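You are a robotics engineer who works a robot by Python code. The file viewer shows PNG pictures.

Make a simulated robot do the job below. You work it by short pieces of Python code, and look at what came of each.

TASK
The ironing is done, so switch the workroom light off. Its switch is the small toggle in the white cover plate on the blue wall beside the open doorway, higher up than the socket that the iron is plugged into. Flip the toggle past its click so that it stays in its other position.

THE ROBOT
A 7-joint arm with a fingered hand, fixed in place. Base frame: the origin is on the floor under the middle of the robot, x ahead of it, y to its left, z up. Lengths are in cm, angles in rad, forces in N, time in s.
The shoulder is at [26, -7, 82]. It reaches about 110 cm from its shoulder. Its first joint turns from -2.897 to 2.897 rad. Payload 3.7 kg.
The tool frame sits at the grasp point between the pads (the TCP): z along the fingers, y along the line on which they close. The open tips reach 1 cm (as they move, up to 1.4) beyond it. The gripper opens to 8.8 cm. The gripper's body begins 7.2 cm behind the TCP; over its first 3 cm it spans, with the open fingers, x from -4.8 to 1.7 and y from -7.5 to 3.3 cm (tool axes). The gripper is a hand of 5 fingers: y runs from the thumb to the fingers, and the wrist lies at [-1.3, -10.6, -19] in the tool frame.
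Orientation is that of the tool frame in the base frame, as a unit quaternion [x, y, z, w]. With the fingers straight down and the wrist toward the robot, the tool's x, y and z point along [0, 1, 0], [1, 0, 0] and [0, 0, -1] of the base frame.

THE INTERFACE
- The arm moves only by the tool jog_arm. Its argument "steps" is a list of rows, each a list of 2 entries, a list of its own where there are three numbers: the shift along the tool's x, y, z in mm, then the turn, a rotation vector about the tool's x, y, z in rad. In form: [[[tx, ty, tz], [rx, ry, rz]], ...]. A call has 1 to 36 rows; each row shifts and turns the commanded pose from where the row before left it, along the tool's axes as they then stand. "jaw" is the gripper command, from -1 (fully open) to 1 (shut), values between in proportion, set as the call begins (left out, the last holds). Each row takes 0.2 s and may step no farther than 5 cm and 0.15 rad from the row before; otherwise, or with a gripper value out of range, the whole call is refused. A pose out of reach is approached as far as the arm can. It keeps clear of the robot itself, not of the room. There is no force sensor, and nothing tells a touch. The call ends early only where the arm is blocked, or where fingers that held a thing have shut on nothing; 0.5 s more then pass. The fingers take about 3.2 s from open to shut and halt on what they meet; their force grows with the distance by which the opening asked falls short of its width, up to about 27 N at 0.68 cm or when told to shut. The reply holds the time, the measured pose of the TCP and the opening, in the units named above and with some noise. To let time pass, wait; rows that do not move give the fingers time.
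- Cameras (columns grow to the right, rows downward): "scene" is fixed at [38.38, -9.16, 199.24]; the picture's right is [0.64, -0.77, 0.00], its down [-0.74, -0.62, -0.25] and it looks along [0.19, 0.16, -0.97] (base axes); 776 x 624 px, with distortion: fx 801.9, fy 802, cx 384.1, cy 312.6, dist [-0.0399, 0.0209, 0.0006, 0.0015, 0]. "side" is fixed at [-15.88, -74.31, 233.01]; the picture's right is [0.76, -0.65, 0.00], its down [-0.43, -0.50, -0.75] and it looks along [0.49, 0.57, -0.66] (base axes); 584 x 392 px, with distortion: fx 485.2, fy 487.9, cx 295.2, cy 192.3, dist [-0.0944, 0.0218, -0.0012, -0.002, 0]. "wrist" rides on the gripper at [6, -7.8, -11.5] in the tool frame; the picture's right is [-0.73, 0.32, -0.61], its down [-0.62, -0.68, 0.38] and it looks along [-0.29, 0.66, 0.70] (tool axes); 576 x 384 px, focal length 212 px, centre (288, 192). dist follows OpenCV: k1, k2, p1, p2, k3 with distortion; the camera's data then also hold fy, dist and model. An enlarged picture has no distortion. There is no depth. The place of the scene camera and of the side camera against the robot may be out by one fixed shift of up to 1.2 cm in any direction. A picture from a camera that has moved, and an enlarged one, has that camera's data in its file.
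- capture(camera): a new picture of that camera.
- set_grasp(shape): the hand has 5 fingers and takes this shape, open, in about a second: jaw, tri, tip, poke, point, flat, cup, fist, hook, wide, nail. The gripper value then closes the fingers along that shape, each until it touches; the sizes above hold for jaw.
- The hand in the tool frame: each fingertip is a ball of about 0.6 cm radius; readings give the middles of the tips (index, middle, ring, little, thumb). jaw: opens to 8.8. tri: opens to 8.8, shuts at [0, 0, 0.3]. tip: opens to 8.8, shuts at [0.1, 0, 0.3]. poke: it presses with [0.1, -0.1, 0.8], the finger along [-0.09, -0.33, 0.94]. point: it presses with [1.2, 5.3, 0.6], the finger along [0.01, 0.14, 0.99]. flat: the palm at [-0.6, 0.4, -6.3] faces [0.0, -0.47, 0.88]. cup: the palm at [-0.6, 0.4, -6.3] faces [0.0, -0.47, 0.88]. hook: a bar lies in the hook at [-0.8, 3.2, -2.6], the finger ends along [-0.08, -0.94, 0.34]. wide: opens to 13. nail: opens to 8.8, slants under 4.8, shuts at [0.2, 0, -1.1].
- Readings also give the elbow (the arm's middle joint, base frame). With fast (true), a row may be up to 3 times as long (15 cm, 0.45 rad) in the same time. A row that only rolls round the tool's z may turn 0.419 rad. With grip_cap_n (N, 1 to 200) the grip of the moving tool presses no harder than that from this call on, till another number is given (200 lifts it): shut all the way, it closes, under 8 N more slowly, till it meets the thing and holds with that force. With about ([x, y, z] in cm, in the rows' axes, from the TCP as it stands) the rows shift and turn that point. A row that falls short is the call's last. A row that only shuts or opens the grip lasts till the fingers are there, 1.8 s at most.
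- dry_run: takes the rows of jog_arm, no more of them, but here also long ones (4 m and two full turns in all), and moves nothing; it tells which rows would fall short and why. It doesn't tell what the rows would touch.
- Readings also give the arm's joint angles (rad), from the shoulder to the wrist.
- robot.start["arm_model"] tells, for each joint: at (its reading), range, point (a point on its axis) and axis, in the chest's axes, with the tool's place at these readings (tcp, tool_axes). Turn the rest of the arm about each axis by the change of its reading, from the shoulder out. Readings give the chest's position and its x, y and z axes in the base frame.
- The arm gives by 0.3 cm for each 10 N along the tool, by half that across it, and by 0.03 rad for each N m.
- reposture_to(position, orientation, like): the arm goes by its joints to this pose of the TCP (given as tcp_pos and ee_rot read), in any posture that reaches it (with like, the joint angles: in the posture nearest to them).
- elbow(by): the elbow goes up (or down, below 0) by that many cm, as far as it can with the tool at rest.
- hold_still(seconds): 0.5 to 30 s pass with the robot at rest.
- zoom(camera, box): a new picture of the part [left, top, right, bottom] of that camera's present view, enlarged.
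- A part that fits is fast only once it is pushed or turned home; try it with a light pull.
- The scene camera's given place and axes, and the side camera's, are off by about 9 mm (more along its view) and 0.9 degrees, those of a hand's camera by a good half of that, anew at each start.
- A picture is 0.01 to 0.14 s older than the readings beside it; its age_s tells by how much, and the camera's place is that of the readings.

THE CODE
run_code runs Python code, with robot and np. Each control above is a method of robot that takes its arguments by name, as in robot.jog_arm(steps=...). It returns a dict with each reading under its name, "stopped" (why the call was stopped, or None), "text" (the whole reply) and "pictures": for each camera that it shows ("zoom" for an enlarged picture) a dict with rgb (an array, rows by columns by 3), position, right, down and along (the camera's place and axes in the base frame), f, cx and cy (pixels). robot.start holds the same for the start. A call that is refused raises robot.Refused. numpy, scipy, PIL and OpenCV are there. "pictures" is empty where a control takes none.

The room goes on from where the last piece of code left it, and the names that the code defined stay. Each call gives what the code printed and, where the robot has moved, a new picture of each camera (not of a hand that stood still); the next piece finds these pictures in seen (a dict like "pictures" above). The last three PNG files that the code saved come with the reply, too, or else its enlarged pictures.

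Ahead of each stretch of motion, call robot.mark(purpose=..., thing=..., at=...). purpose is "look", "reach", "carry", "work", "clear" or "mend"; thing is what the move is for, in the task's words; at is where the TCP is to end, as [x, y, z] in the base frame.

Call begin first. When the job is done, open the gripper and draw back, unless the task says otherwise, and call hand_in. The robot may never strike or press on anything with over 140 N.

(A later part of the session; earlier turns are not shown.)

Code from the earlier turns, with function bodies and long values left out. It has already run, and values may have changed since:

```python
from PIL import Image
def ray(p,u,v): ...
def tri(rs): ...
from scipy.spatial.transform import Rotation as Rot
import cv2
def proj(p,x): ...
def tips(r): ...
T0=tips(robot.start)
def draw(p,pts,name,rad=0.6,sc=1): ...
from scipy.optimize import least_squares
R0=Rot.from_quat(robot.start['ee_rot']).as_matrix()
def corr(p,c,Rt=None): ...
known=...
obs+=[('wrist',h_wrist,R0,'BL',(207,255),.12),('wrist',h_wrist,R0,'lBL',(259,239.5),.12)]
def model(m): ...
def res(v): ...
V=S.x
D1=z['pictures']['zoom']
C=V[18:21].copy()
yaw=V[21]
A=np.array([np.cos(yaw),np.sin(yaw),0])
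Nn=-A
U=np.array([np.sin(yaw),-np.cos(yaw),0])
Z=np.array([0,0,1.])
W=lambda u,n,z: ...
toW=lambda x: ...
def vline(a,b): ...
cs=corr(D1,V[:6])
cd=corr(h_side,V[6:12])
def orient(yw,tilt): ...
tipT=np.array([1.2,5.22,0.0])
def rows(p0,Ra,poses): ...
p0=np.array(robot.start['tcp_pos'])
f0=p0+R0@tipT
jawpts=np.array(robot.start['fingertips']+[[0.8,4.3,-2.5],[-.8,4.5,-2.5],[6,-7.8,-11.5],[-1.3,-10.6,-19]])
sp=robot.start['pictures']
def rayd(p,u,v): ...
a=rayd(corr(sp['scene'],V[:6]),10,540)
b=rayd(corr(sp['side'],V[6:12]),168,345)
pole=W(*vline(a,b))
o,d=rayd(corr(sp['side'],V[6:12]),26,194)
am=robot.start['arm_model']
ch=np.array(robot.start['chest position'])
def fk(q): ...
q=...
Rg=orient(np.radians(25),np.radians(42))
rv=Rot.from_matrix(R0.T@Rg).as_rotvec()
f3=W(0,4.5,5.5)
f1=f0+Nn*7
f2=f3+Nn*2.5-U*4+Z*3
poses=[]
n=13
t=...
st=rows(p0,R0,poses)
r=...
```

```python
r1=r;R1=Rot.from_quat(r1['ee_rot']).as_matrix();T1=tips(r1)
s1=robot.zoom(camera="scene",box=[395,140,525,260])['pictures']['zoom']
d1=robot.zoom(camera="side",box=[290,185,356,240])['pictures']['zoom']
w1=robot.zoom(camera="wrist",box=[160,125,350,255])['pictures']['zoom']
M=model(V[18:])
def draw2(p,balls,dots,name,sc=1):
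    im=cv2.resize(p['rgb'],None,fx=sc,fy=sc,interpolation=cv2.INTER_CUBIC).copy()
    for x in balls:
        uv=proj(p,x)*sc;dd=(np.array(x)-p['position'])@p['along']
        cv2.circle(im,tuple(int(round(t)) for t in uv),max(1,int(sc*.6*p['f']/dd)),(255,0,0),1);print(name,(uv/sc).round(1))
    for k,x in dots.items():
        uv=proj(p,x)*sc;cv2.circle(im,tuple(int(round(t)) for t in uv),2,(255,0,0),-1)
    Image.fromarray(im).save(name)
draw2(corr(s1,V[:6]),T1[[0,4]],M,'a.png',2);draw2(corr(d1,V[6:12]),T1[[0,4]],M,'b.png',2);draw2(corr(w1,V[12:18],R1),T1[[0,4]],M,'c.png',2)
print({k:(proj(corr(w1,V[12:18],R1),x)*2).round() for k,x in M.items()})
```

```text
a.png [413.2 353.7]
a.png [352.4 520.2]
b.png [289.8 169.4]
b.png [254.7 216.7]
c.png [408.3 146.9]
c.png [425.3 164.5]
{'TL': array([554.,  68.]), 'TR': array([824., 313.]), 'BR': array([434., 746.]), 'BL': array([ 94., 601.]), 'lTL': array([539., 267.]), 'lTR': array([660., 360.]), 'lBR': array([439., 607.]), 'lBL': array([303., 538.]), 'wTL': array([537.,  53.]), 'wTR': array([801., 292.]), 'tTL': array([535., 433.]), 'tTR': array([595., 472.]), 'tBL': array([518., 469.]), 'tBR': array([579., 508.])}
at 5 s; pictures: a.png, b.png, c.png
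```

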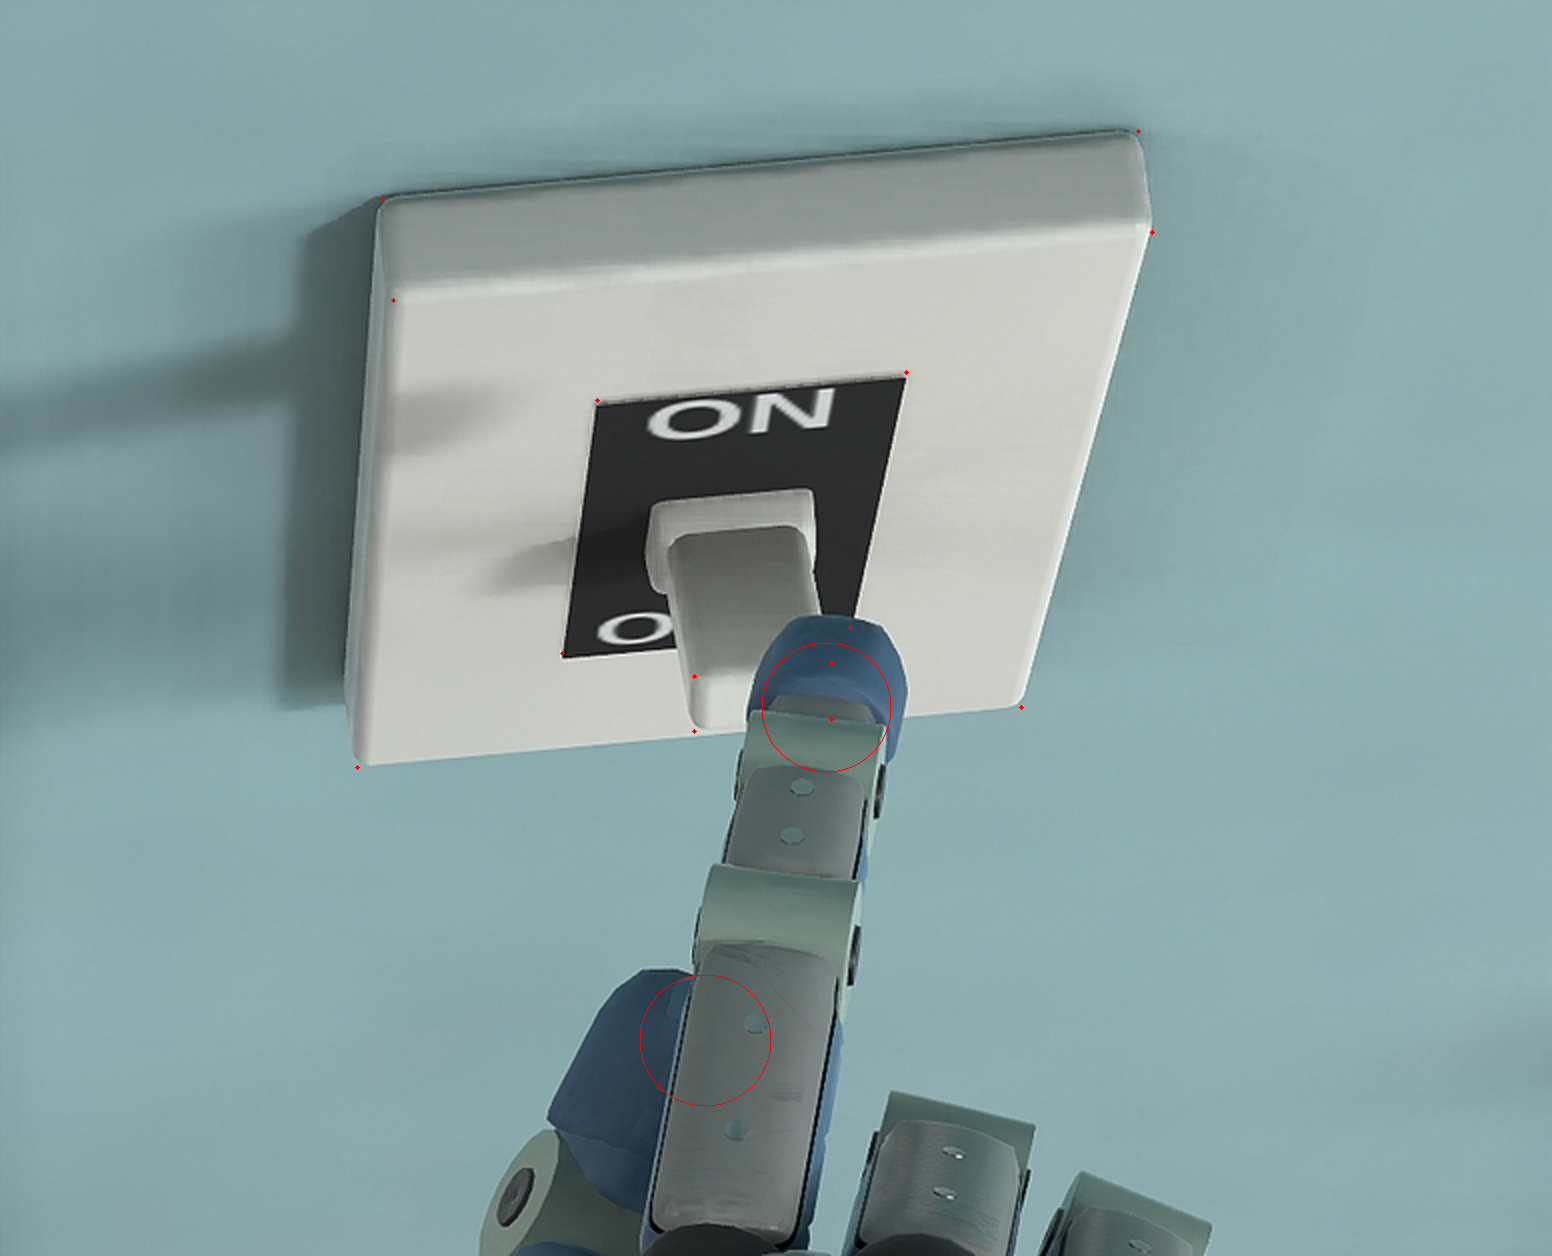

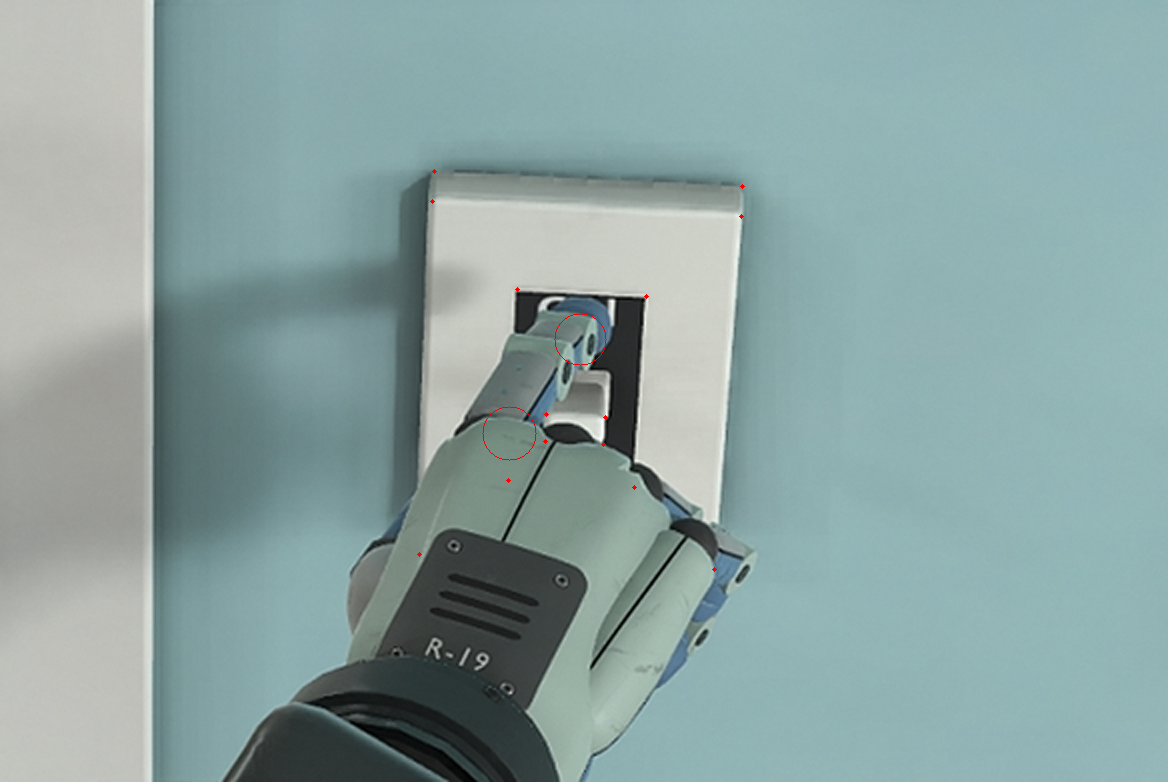

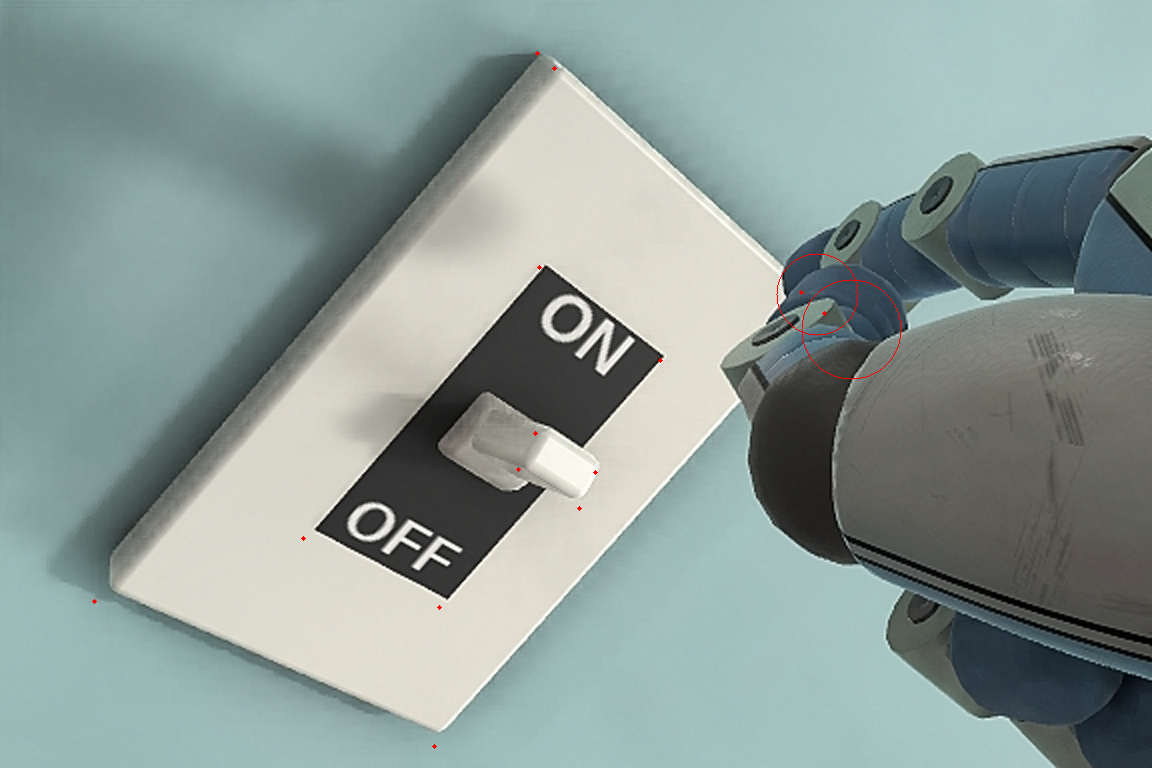

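```python
for k,uv in {'lTL':(545,265),'lTR':(664,356),'lBR':(447,599),'lBL':(315,529),'BL':(114,589),'BR':(441,732),'TL':(560,66),'tTL':(542,428),'tTR':(600,463),'tBL':(522,465),'tBR':(581,500)}.items():
    obs.append(('wrist',w1,R1,k,np.array(uv)/2,.05))
known+=[('scene',s1,None,T1[0],(414.5,347),.08),('side',d1,None,T1[0],(291.5,164.5),.1),('wrist',w1,R1,T1[0],(414,137.5),.1)]
S=least_squares(res,V);V=S.x;sd=np.sqrt(np.diag(np.linalg.inv(S.jac.T@S.jac)))
print(V[:18].reshape(3,6));print(V[18:]);print(sd[18:]);print(S.fun.round(1))
C=V[18:21].copy();yaw=V[21];A=np.array([np.cos(yaw),np.sin(yaw),0]);Nn=-A;U=np.array([np.sin(yaw),-np.cos(yaw),0])
print(toW(T1))
x,e=tri([ray(corr(s1,V[:6]),414.5,347),ray(corr(d1,V[6:12]),291.5,164.5),ray(corr(w1,V[12:18],R1),414,137.5)]);print(toW(x),e)
```

```text
[[-0.053  0.181 -2.121  0.014  0.005 -0.009]
 [ 0.167  0.025 -0.376  0.    -0.002 -0.007]
 [ 0.116 -0.24  -0.412 -0.002 -0.001 -0.001]]
[ 68.342   7.672 120.025   0.783   3.531   5.714   1.493   3.093   1.04    0.663   2.139   1.219   2.457   0.604]
[0.07  0.051 0.066 0.006 0.021 0.038 0.019 0.027 0.051 0.019 0.047 0.045 0.047 0.045]
[ 0.3 -1.  -0.3  0.1  0.5 -0.1  0.4  0.3 -0.5 -0.1 -0.1 -0.4 -0.2 -0.5  0.8 -1.6  0.4 -1.  -0.6 -0.4  0.6  0.5 -0.   1.5 -1.2  2.2  0.2  0.9 -0.1
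  0.4  0.3  1.4 -0.5  0.6 -0.2  0.2  0.1  0.6  0.   0.7  0.5  0.4 -0.2 -0.3  0.2 -0.8  0.1 -0.6 -0.1 -0.7 -0.  -1.1 -0.  -0.6 -0.1 -0.9  0.  -0.7
 -0.4  0.3 -0.2 -0.3 -0.2 -0.1 -0.4 -0.1  0.3  0.3  0.8 -0.1 -0.1 -0.4 -0.5  0.1 -0.6  0.3  0.4  0.   0.2 -0.5 -0.3  0.3  0.7 -0.2 -0.  -0.9  0.5
 -0.4  0.1 -0.2  0.1 -0.4 -0.2 -0.3 -1.1 -0.   0.2  1.1  0.3  1.   0.1 -0.5 -0.   0.7  0.1 -0.4  0.1  0.4 -0.1  0.2 -2.1  1.3  0.5 -0.8  0.2  0.
 -0.4  0.  -0.2 -0.6  0.3 -0.7 -1.2 -0.3 -0.1 -0.2]
[[ 0.046  4.372  5.855]
 [-0.484 12.057  4.824]
 [ 0.467 12.896  5.091]
 [ 1.54  13.458  5.187]
 [-1.413  7.455  5.785]]
[-0.006  4.406  6.084] [np.float64(0.025580415561267642), np.float64(0.049681816299878015), np.float64(0.038680434906206575)]
at 5 s; pictures: none, as the robot has not moved
```

```python
tipT=np.array(r1['fingertips'][0])
way=[(0.03,3.9,5.45),(0.02,3.1,4.7),(0,2.45,3.8),(0,2.15,2.9),(0,2.1,2.25),(0,2.1,1.75),(0,2.1,1.3),(0,2.1,.9),(0,2.1,.55),(0,2.1,.25)]
poses=[(W(*w)-R1@tipT,R1) for w in way]
robot.mark(purpose="work",thing="light switch toggle",at=poses[-1][0].round(2).tolist())
r2=robot.jog_arm(steps=rows(r1['tcp_pos'],R1,poses));print(r2['text']);print(toW(tips(r2)))
for nm,cam,box in(('a','scene',[395,140,525,260]),('b','side',[290,185,356,240]),('c','wrist',[180,90,370,230])):
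    im=Image.fromarray(robot.zoom(camera=cam,box=box)['pictures']['zoom']['rgb'])
    if cam=='wrist': im=im.resize((1152,768),Image.BICUBIC)
    im.save(nm+'.png')
```

```text
t: 7.7
tcp_pos: [63.73, 3.23, 116.49]
ee_rot: [0.501, 0.788, 0.302, 0.193]
width: 0.02
shape: point
fingertips: [[1.12, 5.17, 0.06], [-0.78, -0.58, -4.82], [-2.15, -0.77, -5.19], [-3.15, -0.78, -5.64], [1.47, 2.6, -2.23]]
joint angles: [-0.62, -0.628, -0.284, 2.244, 0.119, 0.134, -0.291]
elbow: [7.12, -21.99, 122.11]
joints allow a turn about the tool's z of: [1.047, -3.84]
chest position: [26.02, -0.18, 81.9]
chest axes: [[1.0, 0.0, -0.0006], [0.0, 1.0, 0.0006], [0.0006, -0.0006, 1.0]]
[[ 0.152  2.369 -0.122]
 [-0.612 10.105 -0.339]
 [ 0.546 10.935 -0.189]
 [ 1.382 11.563  0.14 ]
 [-1.343  5.489 -0.14 ]]
at 8 s; pictures: scene, wrist, side, a.png, b.png, c.png
```

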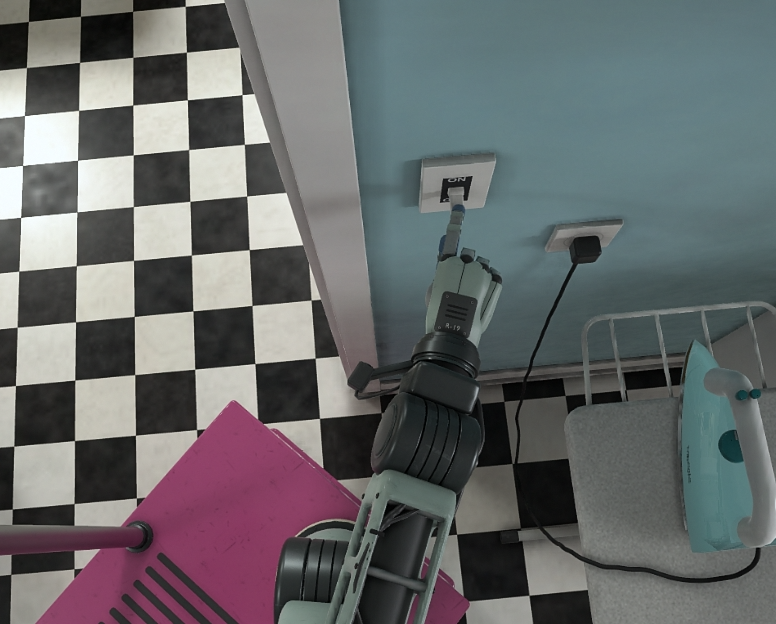

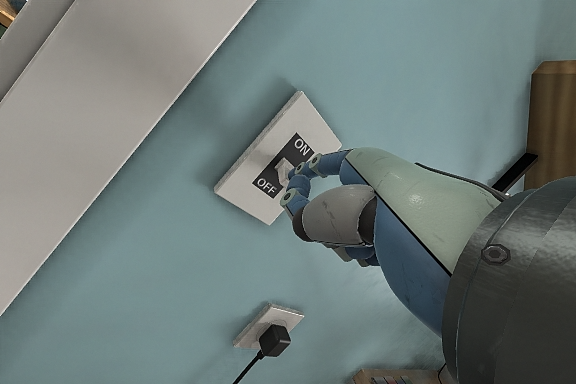

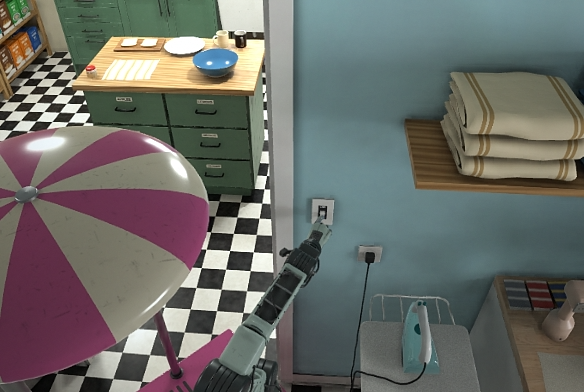

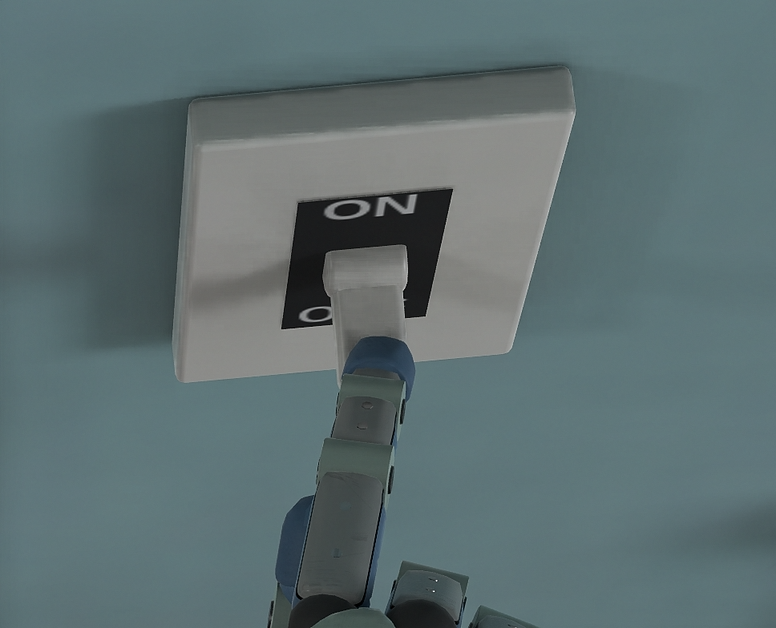

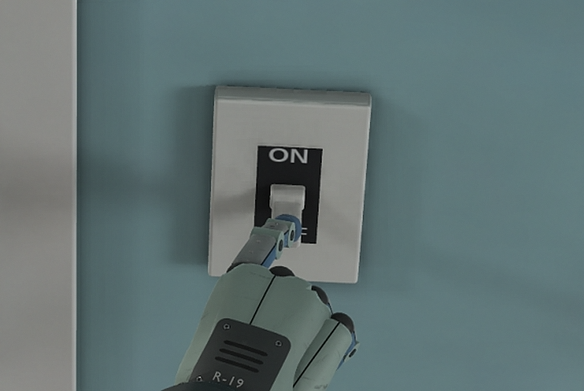

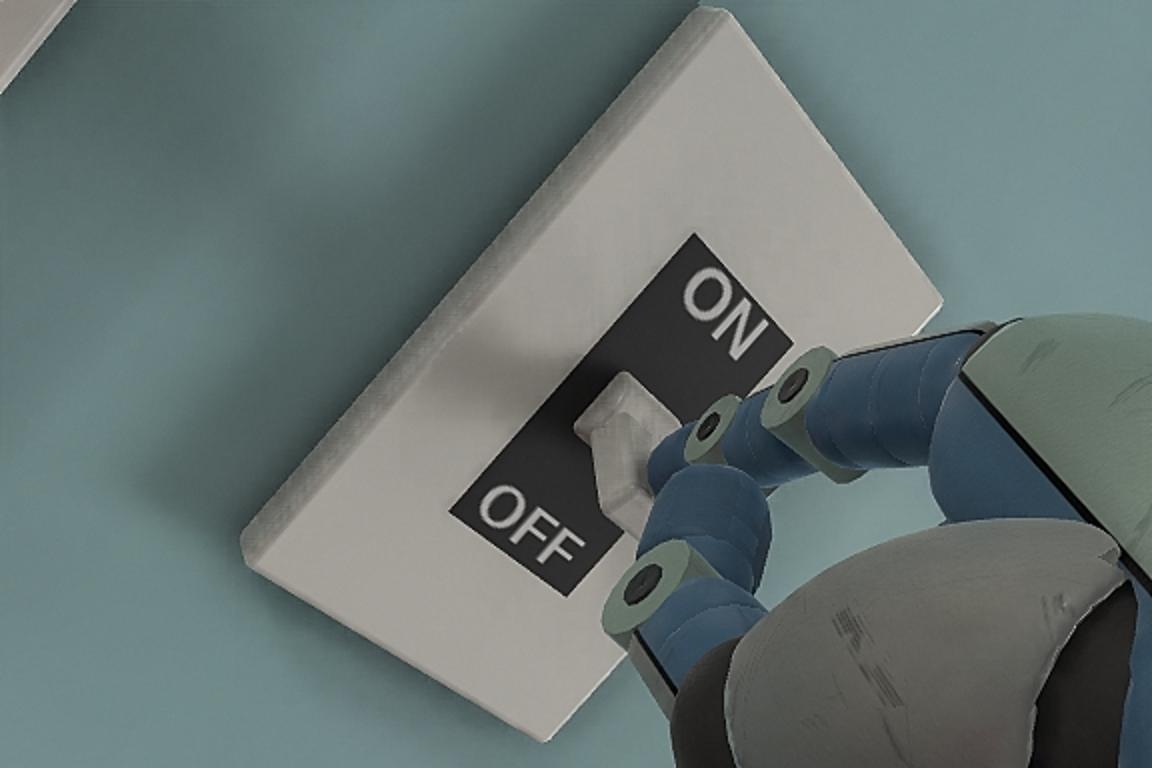

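```python
p=np.array(r2['tcp_pos'])
poses=[(p+Nn*a+Z*b,R1) for a,b in[(.5,.6),(1.8,1.9),(4,3.8),(6.8,5.9),(9.4,7.6),(11.2,8.6),(12,9)]]
robot.mark(purpose="clear",thing="light switch toggle",at=poses[-1][0].round(2).tolist())
r3=robot.jog_arm(steps=rows(p,R1,poses),jaw=-1);print(r3['text'])
if r3['stopped'] is None:
    r3=robot.set_grasp(shape="jaw");print(r3['width'],toW(tips(r3)))
for nm,cam,box in(('a','scene',[405,135,509,229]),('b','side',[290,185,356,240]),('c','wrist',[150,150,330,280])):
    im=Image.fromarray(robot.zoom(camera=cam,box=box)['pictures']['zoom']['rgb']);im.save(nm+'.png')
```

```text
t: 9.7
tcp_pos: [55.06, -5.2, 125.39]
ee_rot: [0.501, 0.788, 0.302, 0.193]
width: 8.06
shape: point
fingertips: [[1.12, 5.17, 0.06], [-0.78, -0.58, -4.82], [-2.15, -0.77, -5.19], [-3.15, -0.78, -5.64], [1.47, 2.6, -2.23]]
joint angles: [-0.557, -0.824, -0.3, 2.07, 0.086, 0.511, -0.307]
elbow: [-0.08, -24.77, 116.47]
joints allow a turn about the tool's z of: [1.571, -3.316]
chest position: [26.03, -0.03, 81.98]
chest axes: [[1.0, 0.0, -0.0005], [0.0, 1.0, 0.0007], [0.0005, -0.0007, 1.0]]
8.16 [[ 0.582 14.654  8.472]
 [ 1.781 15.311  8.068]
 [ 3.012 16.202  7.986]
 [ 3.813 17.694  8.798]
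 [-1.518 21.673  1.967]]
at 11 s; pictures: scene, wrist, side, a.png, b.png, c.png
```

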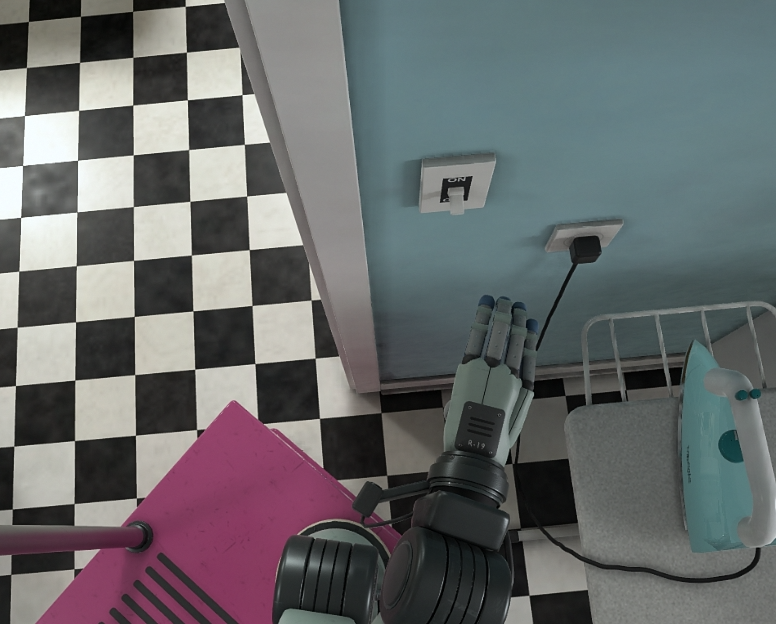

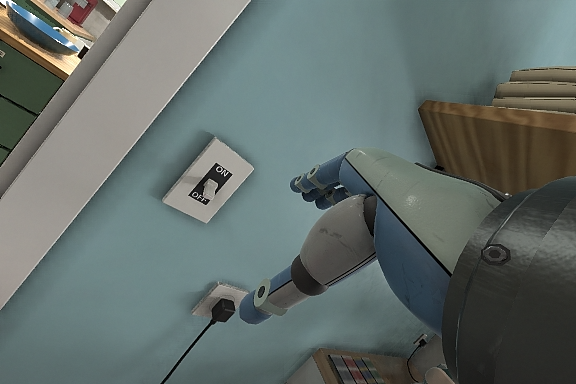

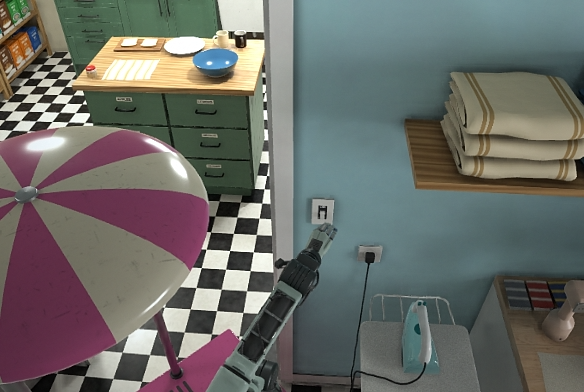

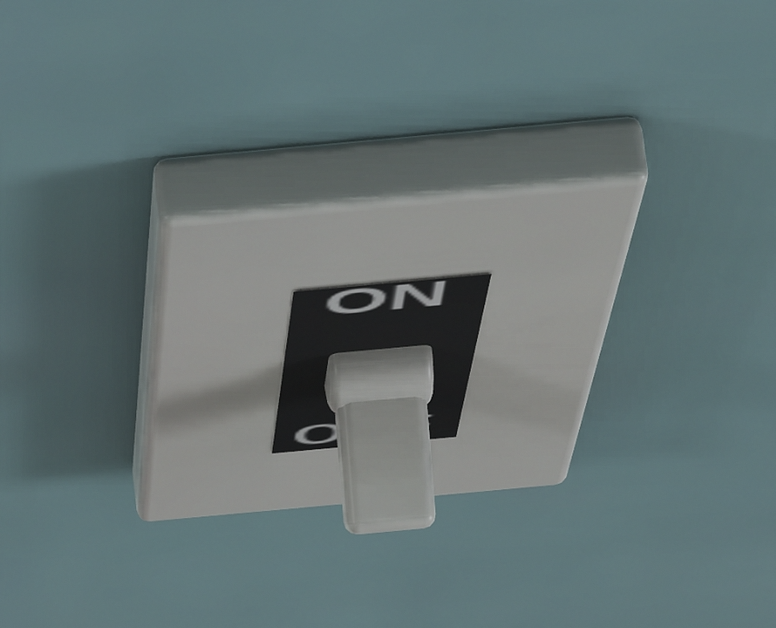

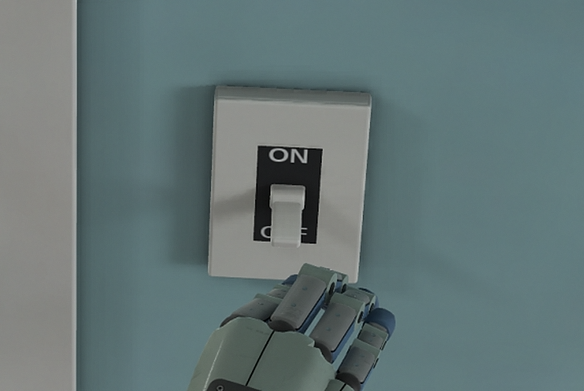

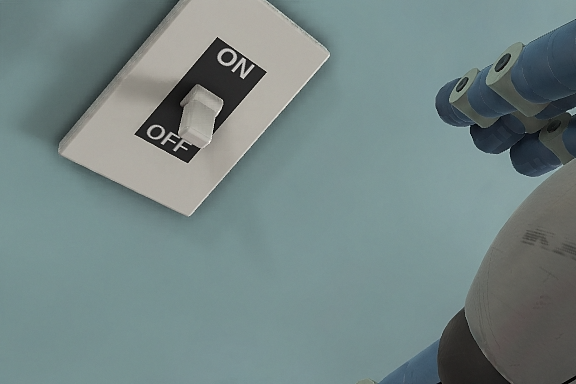

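Request:
hand_in()

```text
Handed in.
```

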